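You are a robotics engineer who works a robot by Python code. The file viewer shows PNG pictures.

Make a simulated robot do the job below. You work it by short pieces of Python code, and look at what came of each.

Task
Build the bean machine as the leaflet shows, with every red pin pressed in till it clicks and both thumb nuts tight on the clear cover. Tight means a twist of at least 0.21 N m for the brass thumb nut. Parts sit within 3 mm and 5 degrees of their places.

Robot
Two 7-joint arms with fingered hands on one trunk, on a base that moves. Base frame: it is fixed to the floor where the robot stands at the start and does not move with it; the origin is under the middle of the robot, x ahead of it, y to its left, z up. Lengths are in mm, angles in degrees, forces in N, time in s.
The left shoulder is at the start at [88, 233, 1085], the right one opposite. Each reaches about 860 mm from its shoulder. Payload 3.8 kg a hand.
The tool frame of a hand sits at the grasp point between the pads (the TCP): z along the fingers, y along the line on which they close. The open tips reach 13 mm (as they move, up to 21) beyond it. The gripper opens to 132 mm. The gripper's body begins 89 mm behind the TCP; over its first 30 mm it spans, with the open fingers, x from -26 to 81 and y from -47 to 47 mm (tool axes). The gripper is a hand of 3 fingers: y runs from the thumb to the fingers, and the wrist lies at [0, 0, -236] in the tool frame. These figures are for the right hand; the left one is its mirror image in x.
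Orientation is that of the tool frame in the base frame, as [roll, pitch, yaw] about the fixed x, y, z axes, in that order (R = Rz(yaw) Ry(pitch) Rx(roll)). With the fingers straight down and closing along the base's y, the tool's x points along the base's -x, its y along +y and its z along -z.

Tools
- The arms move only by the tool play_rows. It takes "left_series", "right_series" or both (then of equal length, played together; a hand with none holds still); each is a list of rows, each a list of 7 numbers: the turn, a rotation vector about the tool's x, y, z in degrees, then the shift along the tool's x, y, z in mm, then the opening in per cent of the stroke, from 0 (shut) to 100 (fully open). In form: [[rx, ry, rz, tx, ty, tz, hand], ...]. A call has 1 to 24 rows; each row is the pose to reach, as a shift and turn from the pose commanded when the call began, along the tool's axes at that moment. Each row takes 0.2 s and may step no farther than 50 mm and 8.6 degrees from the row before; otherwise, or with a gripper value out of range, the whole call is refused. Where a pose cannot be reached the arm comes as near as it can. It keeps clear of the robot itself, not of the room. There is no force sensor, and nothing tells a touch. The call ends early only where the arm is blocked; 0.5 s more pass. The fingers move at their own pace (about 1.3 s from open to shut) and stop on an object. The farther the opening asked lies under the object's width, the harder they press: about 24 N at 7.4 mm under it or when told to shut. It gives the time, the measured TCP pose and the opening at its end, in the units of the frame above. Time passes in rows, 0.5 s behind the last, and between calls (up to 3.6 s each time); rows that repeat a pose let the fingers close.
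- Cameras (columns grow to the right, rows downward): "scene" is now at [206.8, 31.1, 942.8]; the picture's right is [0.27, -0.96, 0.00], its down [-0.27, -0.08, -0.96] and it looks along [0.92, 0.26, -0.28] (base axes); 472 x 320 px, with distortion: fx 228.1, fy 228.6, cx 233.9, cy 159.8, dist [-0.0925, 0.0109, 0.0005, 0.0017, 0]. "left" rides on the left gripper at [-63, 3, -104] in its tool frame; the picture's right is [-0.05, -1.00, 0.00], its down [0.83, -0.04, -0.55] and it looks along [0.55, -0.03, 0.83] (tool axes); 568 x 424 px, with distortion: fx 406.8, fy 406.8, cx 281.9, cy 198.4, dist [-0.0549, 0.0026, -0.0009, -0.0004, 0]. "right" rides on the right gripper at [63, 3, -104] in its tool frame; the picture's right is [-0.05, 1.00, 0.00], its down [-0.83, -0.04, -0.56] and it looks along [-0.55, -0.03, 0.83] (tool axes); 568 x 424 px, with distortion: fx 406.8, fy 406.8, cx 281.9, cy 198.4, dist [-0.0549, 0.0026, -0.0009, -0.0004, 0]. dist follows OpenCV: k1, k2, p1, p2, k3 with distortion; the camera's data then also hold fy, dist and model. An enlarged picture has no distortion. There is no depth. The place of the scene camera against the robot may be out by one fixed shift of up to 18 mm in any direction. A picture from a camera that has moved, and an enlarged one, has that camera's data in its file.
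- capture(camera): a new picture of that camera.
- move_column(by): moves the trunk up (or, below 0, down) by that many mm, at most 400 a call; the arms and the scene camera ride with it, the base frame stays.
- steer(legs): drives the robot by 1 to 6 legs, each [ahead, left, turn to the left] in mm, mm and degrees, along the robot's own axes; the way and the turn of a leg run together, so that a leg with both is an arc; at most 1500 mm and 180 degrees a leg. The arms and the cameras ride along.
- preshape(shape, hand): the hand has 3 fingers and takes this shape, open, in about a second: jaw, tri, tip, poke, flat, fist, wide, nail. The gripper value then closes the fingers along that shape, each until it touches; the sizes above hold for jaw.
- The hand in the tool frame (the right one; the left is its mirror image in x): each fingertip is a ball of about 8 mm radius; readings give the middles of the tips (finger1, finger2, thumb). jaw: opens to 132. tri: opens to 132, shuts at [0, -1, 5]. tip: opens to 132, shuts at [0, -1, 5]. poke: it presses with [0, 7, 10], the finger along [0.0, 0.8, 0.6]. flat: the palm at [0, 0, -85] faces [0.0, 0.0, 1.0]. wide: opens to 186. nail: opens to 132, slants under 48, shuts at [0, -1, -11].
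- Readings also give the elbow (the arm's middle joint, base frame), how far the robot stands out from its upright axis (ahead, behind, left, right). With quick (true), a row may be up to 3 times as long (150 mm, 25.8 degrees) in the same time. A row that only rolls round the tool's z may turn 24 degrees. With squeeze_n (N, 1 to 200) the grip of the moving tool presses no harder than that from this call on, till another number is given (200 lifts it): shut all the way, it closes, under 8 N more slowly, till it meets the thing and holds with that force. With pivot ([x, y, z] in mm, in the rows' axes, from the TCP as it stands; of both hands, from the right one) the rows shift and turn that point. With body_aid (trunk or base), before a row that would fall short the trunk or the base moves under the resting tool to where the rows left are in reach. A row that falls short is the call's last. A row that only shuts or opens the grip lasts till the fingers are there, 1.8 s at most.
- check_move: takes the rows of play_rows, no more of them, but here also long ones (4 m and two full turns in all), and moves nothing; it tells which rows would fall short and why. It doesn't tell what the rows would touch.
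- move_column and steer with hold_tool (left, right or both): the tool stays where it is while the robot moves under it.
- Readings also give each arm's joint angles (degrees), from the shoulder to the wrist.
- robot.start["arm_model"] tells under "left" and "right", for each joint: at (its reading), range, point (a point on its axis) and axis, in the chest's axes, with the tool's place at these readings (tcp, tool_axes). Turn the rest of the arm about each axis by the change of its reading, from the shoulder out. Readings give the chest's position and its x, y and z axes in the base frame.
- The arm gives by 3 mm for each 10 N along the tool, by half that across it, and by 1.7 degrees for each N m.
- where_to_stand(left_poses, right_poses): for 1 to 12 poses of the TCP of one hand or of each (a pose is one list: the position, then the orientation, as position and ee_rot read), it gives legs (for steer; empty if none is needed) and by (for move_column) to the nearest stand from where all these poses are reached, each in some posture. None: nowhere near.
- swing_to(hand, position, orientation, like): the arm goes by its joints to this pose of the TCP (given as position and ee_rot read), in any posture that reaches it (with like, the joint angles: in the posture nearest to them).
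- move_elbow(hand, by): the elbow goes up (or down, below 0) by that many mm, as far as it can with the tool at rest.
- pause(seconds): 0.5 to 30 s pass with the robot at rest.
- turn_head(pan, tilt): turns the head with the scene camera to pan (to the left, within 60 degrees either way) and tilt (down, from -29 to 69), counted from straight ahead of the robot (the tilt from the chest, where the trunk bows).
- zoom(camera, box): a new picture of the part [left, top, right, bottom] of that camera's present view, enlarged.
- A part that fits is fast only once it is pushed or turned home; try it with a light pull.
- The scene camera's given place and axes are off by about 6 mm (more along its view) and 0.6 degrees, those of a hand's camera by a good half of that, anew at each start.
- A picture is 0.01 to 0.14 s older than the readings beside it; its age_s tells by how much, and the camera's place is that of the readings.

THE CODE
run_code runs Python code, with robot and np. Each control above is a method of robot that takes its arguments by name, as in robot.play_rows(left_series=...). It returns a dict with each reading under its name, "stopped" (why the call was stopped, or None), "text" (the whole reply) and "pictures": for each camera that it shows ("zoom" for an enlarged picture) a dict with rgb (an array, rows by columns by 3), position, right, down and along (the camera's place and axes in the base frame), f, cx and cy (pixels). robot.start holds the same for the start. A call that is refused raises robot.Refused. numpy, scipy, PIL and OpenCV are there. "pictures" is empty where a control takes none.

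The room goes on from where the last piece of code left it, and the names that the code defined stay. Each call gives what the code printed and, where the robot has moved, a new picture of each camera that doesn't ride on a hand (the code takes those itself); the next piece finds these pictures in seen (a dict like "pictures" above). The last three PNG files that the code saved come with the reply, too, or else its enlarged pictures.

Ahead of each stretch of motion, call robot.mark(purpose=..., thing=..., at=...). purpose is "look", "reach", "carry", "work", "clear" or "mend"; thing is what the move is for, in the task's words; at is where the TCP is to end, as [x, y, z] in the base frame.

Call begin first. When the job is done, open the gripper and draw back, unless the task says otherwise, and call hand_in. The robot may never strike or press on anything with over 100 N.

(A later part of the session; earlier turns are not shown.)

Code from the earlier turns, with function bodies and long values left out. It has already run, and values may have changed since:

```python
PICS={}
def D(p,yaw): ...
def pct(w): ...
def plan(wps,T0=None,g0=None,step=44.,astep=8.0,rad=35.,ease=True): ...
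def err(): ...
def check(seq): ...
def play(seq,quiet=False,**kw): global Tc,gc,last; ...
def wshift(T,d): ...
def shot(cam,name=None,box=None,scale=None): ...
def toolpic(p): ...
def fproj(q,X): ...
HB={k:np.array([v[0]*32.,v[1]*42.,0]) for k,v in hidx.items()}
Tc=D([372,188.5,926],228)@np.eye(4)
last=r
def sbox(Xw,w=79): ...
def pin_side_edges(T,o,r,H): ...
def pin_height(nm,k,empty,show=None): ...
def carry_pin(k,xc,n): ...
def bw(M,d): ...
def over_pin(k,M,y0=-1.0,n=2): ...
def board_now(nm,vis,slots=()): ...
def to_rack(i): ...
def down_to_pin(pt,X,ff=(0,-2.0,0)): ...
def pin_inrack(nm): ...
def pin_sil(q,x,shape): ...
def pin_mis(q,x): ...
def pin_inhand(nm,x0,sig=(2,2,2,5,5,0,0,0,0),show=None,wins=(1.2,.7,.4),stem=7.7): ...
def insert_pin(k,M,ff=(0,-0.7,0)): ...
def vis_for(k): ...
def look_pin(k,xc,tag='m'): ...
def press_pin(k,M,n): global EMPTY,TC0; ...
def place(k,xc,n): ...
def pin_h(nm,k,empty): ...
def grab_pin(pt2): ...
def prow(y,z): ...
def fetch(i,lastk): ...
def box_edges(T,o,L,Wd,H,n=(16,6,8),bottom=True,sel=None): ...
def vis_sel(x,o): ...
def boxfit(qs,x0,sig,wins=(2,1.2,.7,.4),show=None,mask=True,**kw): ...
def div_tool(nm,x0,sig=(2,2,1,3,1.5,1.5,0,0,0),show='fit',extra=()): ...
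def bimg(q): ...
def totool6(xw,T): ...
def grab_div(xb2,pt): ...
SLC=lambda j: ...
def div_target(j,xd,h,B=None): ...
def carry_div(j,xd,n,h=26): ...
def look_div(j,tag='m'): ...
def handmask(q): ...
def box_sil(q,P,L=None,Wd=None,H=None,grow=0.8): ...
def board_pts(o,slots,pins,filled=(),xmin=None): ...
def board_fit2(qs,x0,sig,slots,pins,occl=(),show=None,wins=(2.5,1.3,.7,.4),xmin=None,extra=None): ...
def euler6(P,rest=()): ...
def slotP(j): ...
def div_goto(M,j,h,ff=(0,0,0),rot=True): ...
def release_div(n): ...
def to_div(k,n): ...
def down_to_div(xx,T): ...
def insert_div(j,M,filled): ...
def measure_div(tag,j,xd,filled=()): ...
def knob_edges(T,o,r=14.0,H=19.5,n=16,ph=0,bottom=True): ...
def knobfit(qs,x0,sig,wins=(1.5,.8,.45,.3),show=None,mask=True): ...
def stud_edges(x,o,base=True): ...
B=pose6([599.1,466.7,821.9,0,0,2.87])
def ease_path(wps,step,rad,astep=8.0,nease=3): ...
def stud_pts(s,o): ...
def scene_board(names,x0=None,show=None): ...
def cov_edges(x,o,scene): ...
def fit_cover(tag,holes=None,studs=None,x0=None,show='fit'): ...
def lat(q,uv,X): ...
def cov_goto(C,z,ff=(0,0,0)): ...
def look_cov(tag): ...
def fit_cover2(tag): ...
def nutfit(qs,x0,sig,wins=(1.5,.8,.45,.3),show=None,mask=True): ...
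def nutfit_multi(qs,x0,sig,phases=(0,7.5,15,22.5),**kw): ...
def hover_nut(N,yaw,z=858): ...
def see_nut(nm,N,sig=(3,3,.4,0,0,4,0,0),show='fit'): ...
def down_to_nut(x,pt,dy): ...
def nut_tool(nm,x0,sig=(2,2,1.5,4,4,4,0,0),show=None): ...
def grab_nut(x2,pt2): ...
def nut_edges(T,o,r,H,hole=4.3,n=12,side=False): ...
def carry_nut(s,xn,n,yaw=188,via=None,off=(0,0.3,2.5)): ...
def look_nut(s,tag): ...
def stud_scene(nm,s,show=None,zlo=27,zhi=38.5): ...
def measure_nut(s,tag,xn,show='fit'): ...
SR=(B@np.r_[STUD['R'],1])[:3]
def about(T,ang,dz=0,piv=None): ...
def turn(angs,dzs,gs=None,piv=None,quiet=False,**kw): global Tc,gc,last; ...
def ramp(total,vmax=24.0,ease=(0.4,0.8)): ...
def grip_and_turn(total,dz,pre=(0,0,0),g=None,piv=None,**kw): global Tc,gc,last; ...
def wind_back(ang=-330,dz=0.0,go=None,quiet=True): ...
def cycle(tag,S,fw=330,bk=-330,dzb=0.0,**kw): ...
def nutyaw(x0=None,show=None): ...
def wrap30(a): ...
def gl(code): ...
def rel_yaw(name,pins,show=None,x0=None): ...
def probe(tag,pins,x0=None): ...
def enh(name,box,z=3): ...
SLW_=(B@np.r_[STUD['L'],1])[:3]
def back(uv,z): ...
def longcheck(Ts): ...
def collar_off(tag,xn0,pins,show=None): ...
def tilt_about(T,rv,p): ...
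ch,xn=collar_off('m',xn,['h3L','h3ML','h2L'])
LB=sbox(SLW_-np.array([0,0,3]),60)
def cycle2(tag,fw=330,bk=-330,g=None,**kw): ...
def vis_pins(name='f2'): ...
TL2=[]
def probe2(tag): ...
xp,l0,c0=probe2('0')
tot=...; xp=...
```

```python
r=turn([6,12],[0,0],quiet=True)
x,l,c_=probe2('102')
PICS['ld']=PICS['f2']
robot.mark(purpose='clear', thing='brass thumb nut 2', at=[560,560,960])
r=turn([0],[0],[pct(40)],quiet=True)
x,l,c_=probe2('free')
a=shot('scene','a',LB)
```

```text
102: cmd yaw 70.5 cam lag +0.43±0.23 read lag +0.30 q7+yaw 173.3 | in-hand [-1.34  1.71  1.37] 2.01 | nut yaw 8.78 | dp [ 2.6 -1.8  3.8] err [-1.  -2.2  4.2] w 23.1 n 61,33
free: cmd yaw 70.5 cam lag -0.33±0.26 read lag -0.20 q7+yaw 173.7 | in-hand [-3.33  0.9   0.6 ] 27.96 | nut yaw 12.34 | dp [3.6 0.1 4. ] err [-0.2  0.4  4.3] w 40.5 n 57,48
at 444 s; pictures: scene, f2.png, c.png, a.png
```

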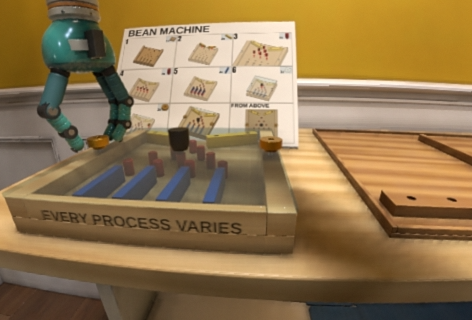

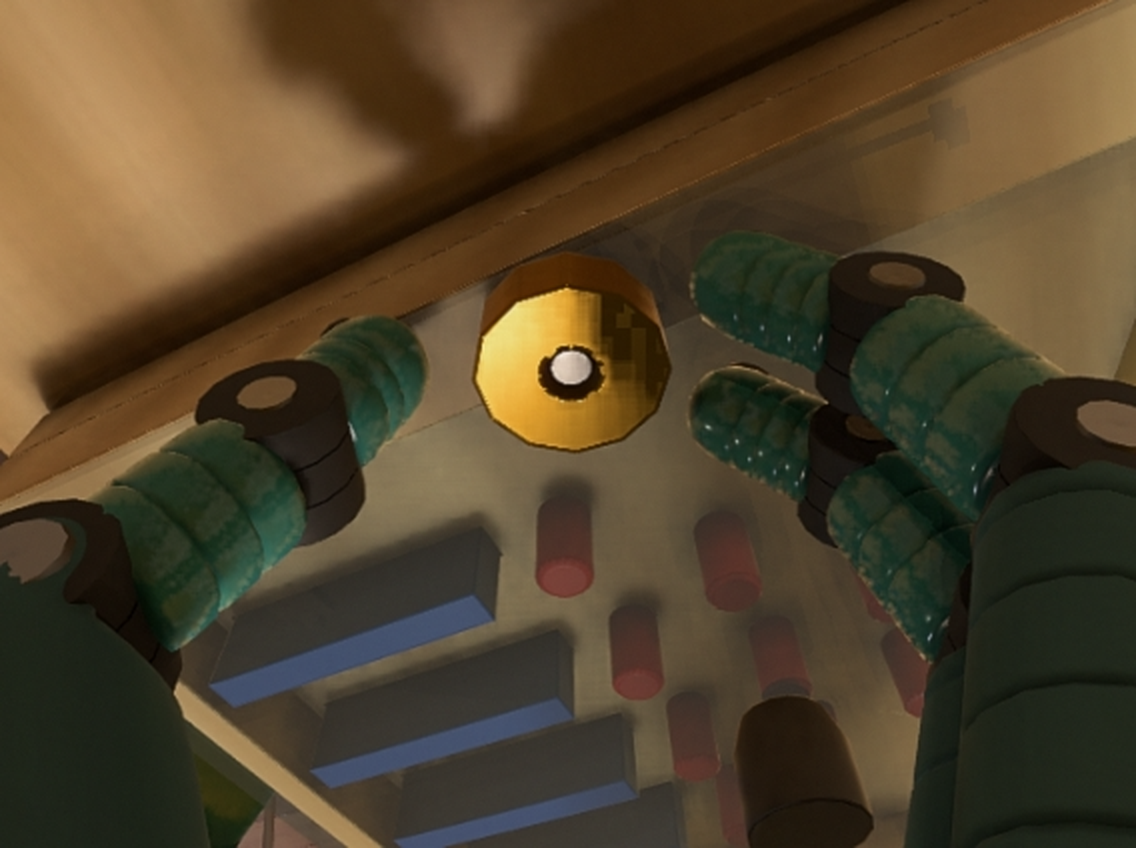

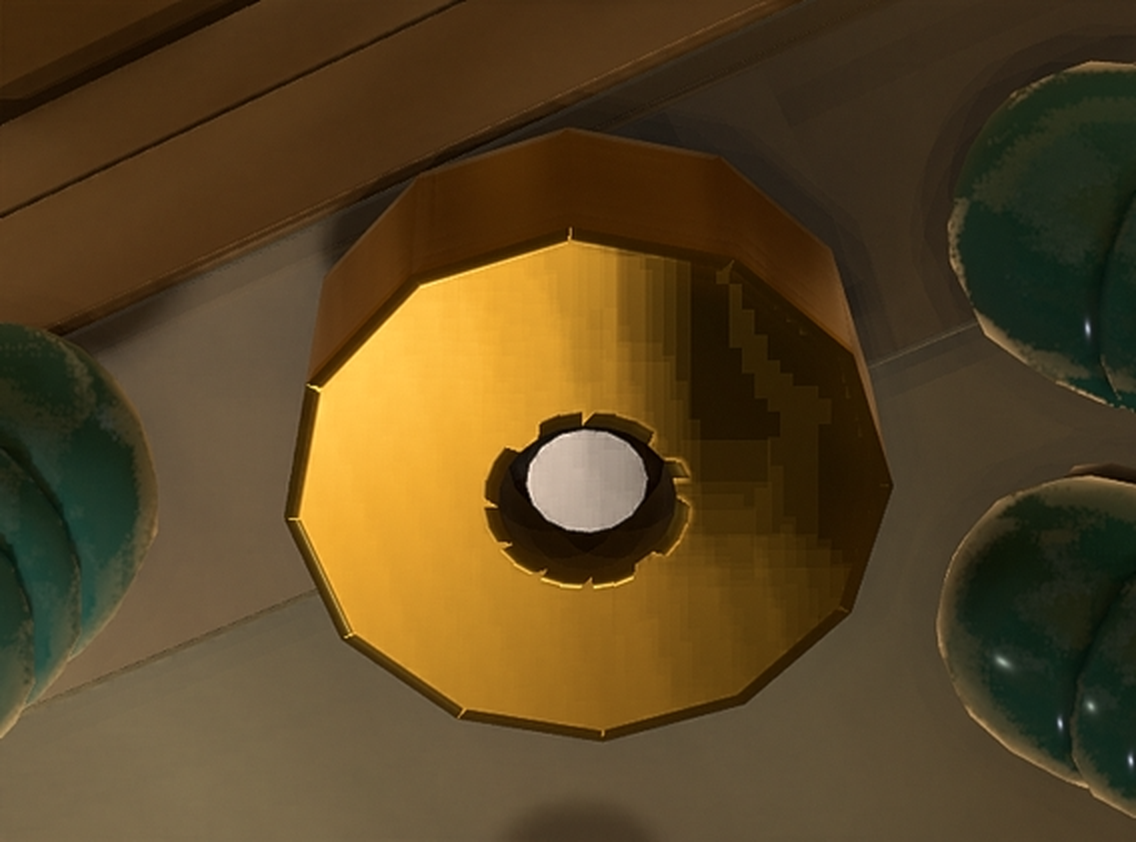

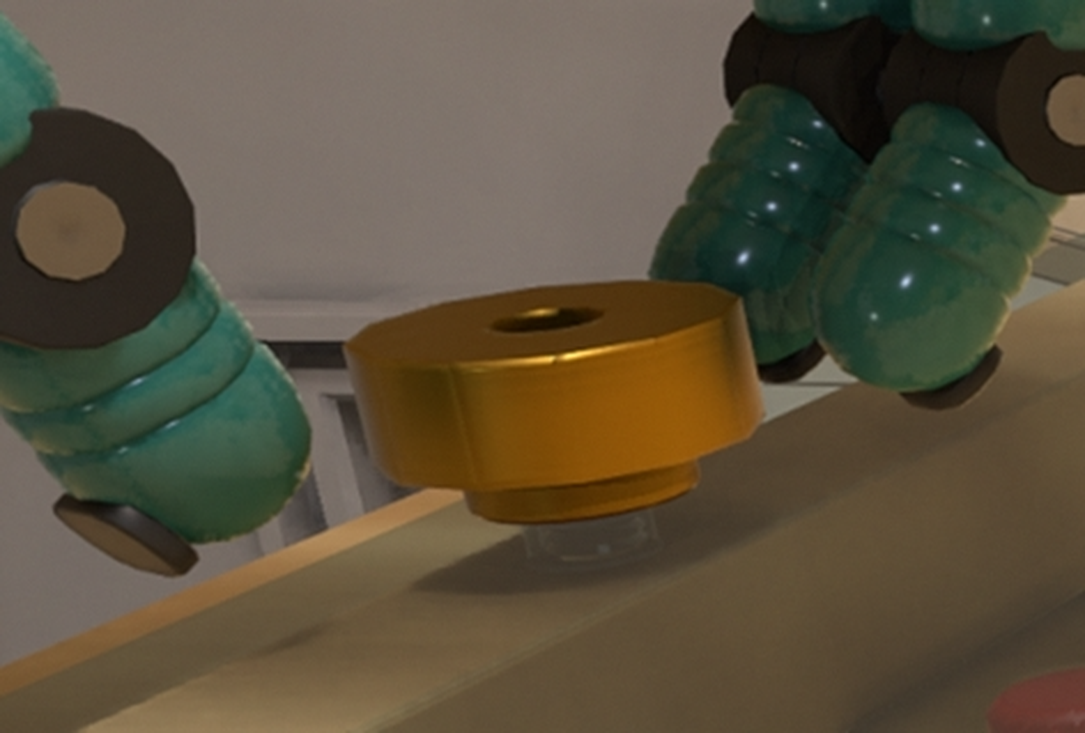

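```python
T0=Tc.copy()
Tf=D([490,430,1030],150)
robot.mark(purpose='clear', thing='bean machine', at=Tf[:3,3].round().tolist())
seq=[(wshift(T0,[0,0,8]),pct(42)),(wshift(T0,[0,0,26]),pct(50))]
seq+=plan([(D(T0[:3,3]+[-6,-10,75],80),pct(80)),(Tf,100)],seq[-1][0],pct(50),step=42,astep=8.2,rad=35)
print(len(seq)); print(check(seq))
play(seq)
shot('right','fin_h')
shot('scene','fin_s',[0,95,330,285])
```

```text
14
every row is in reach
right fingertips at the last pose, as now bent (base frame): [[493.0, 459.0, 1028.0], [514.0, 447.0, 1028.0], [475.0, 404.0, 1028.0]]
t 447.5 pos [489.6, 428.0, 1033.9] [179.6, -0.4, 149.8] w 131.8 err [-0.4 -2.   3.9] [ 0.55  0.15 -0.2 ]
at 447 s; pictures: scene, fin_h.png, fin_s.png
```

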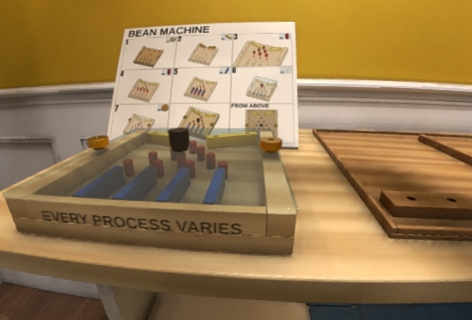

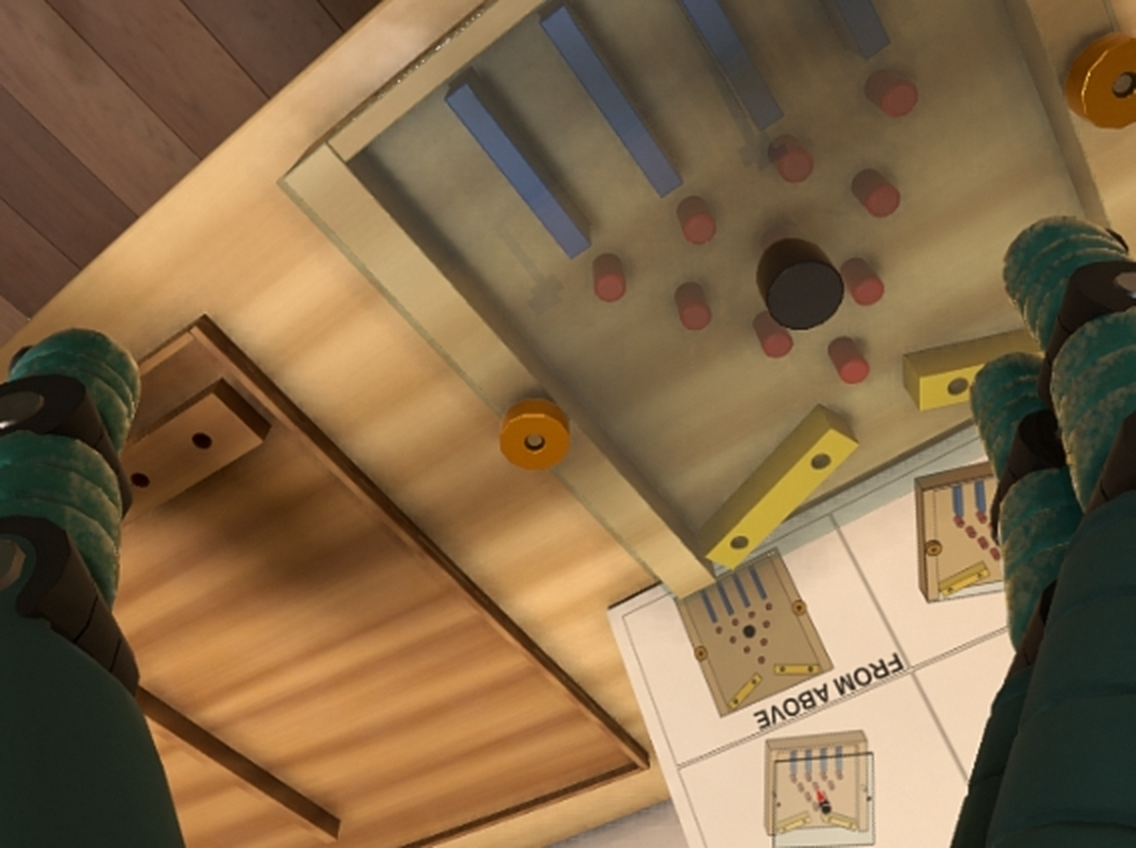

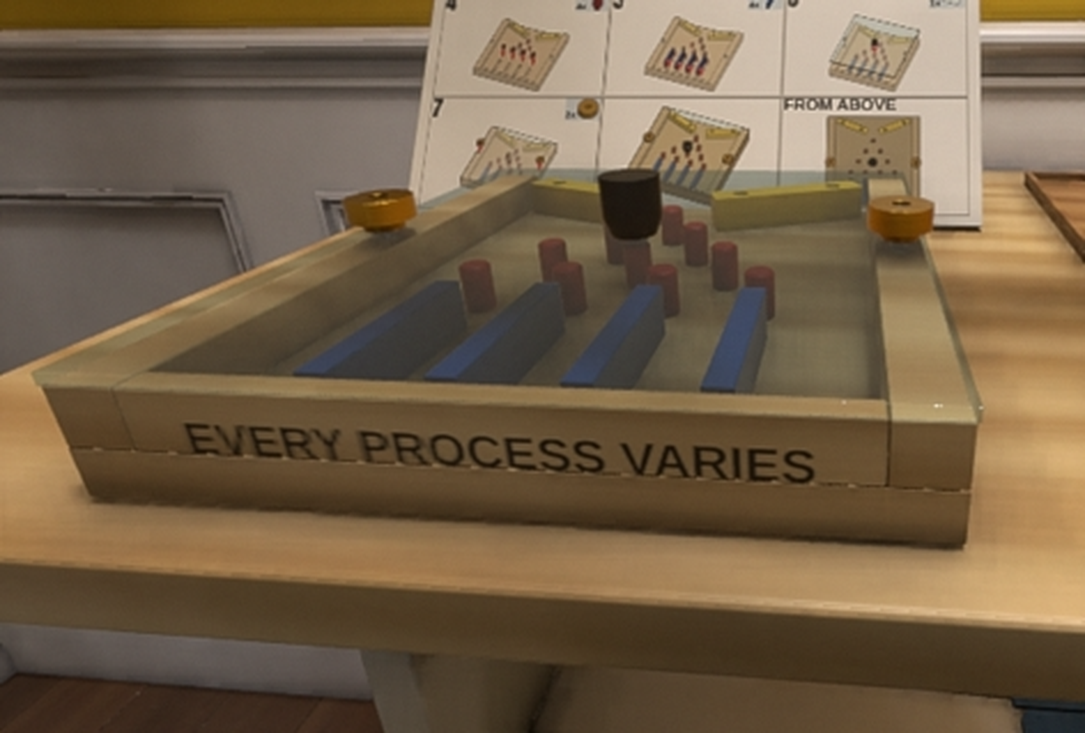

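```python
shot('scene','fr',sbox(SR,60)); shot('scene','fl',sbox(SLW_-np.array([0,0,3]),60)); q_=shot('scene','leaf',[105,18,305,153])
```

```text
at 447 s; pictures: fr.png, fl.png, leaf.png
```

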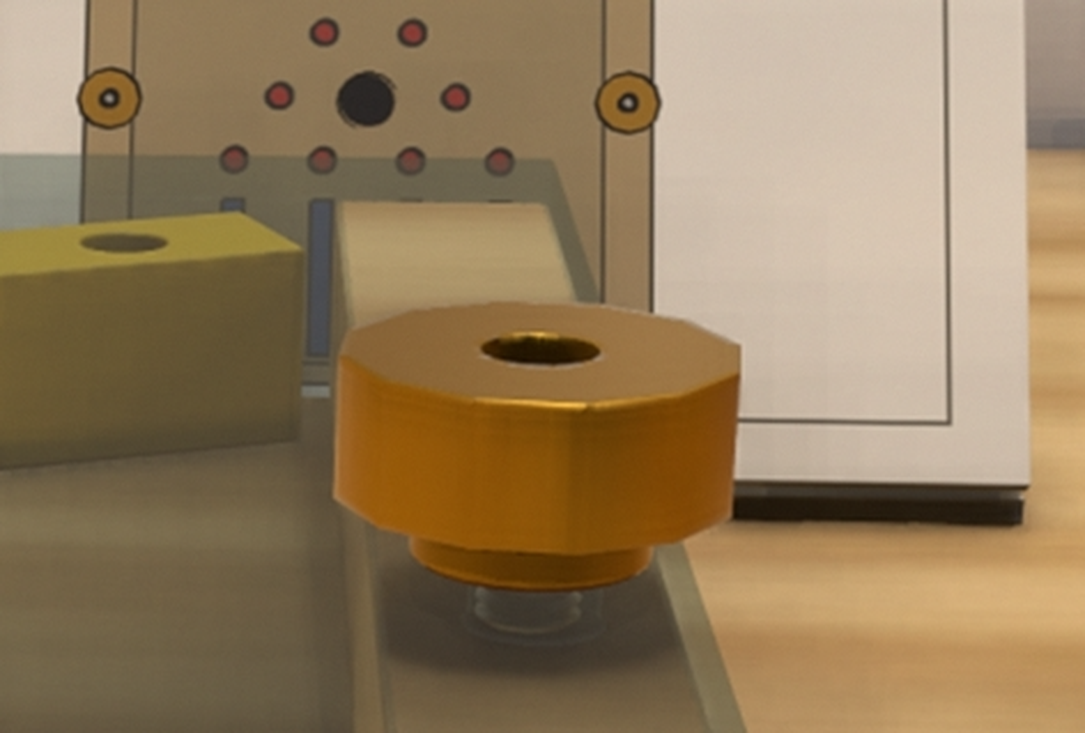

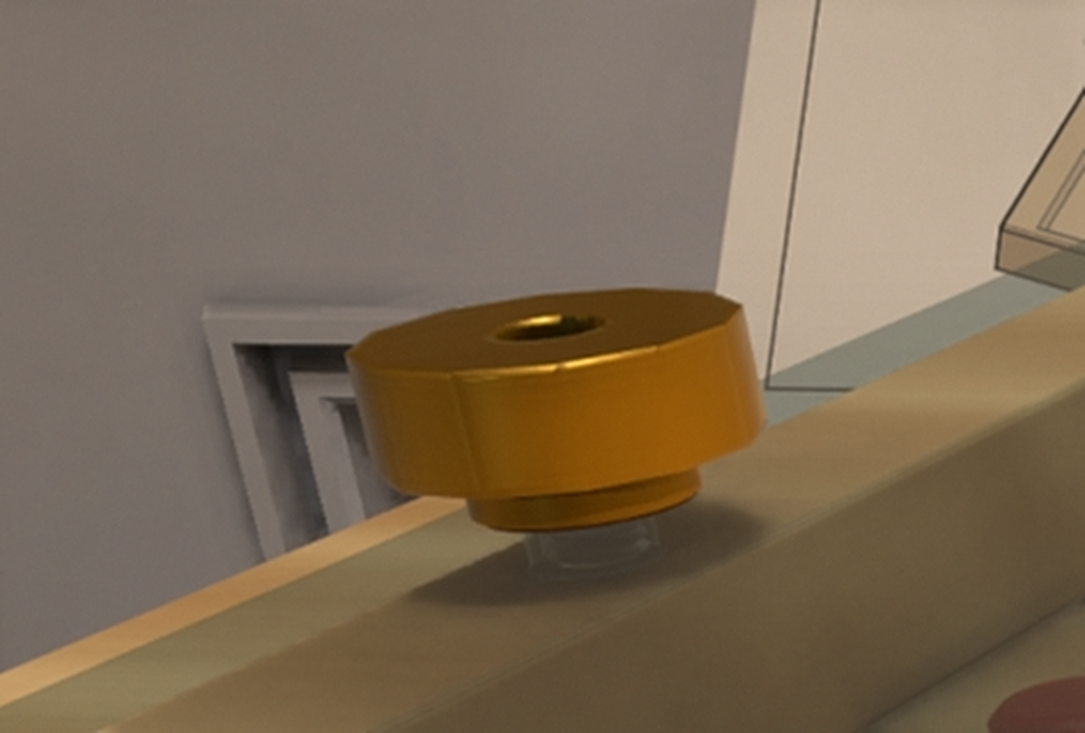

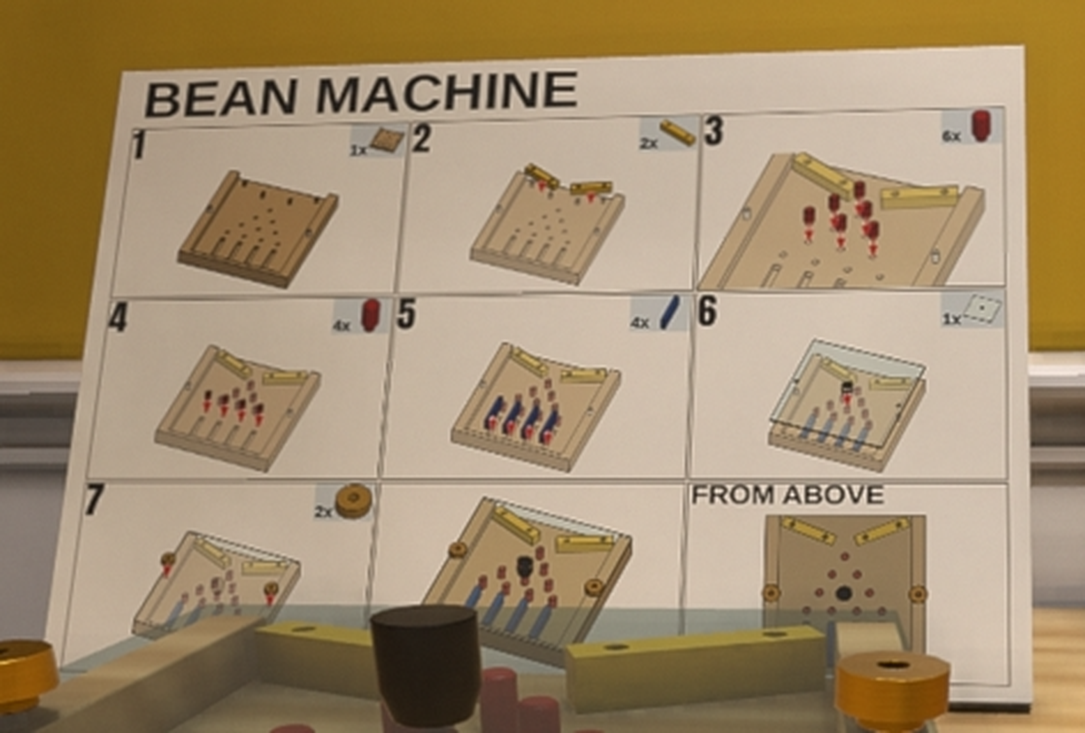

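Request:
hand_in()

```text
Handed in.
```

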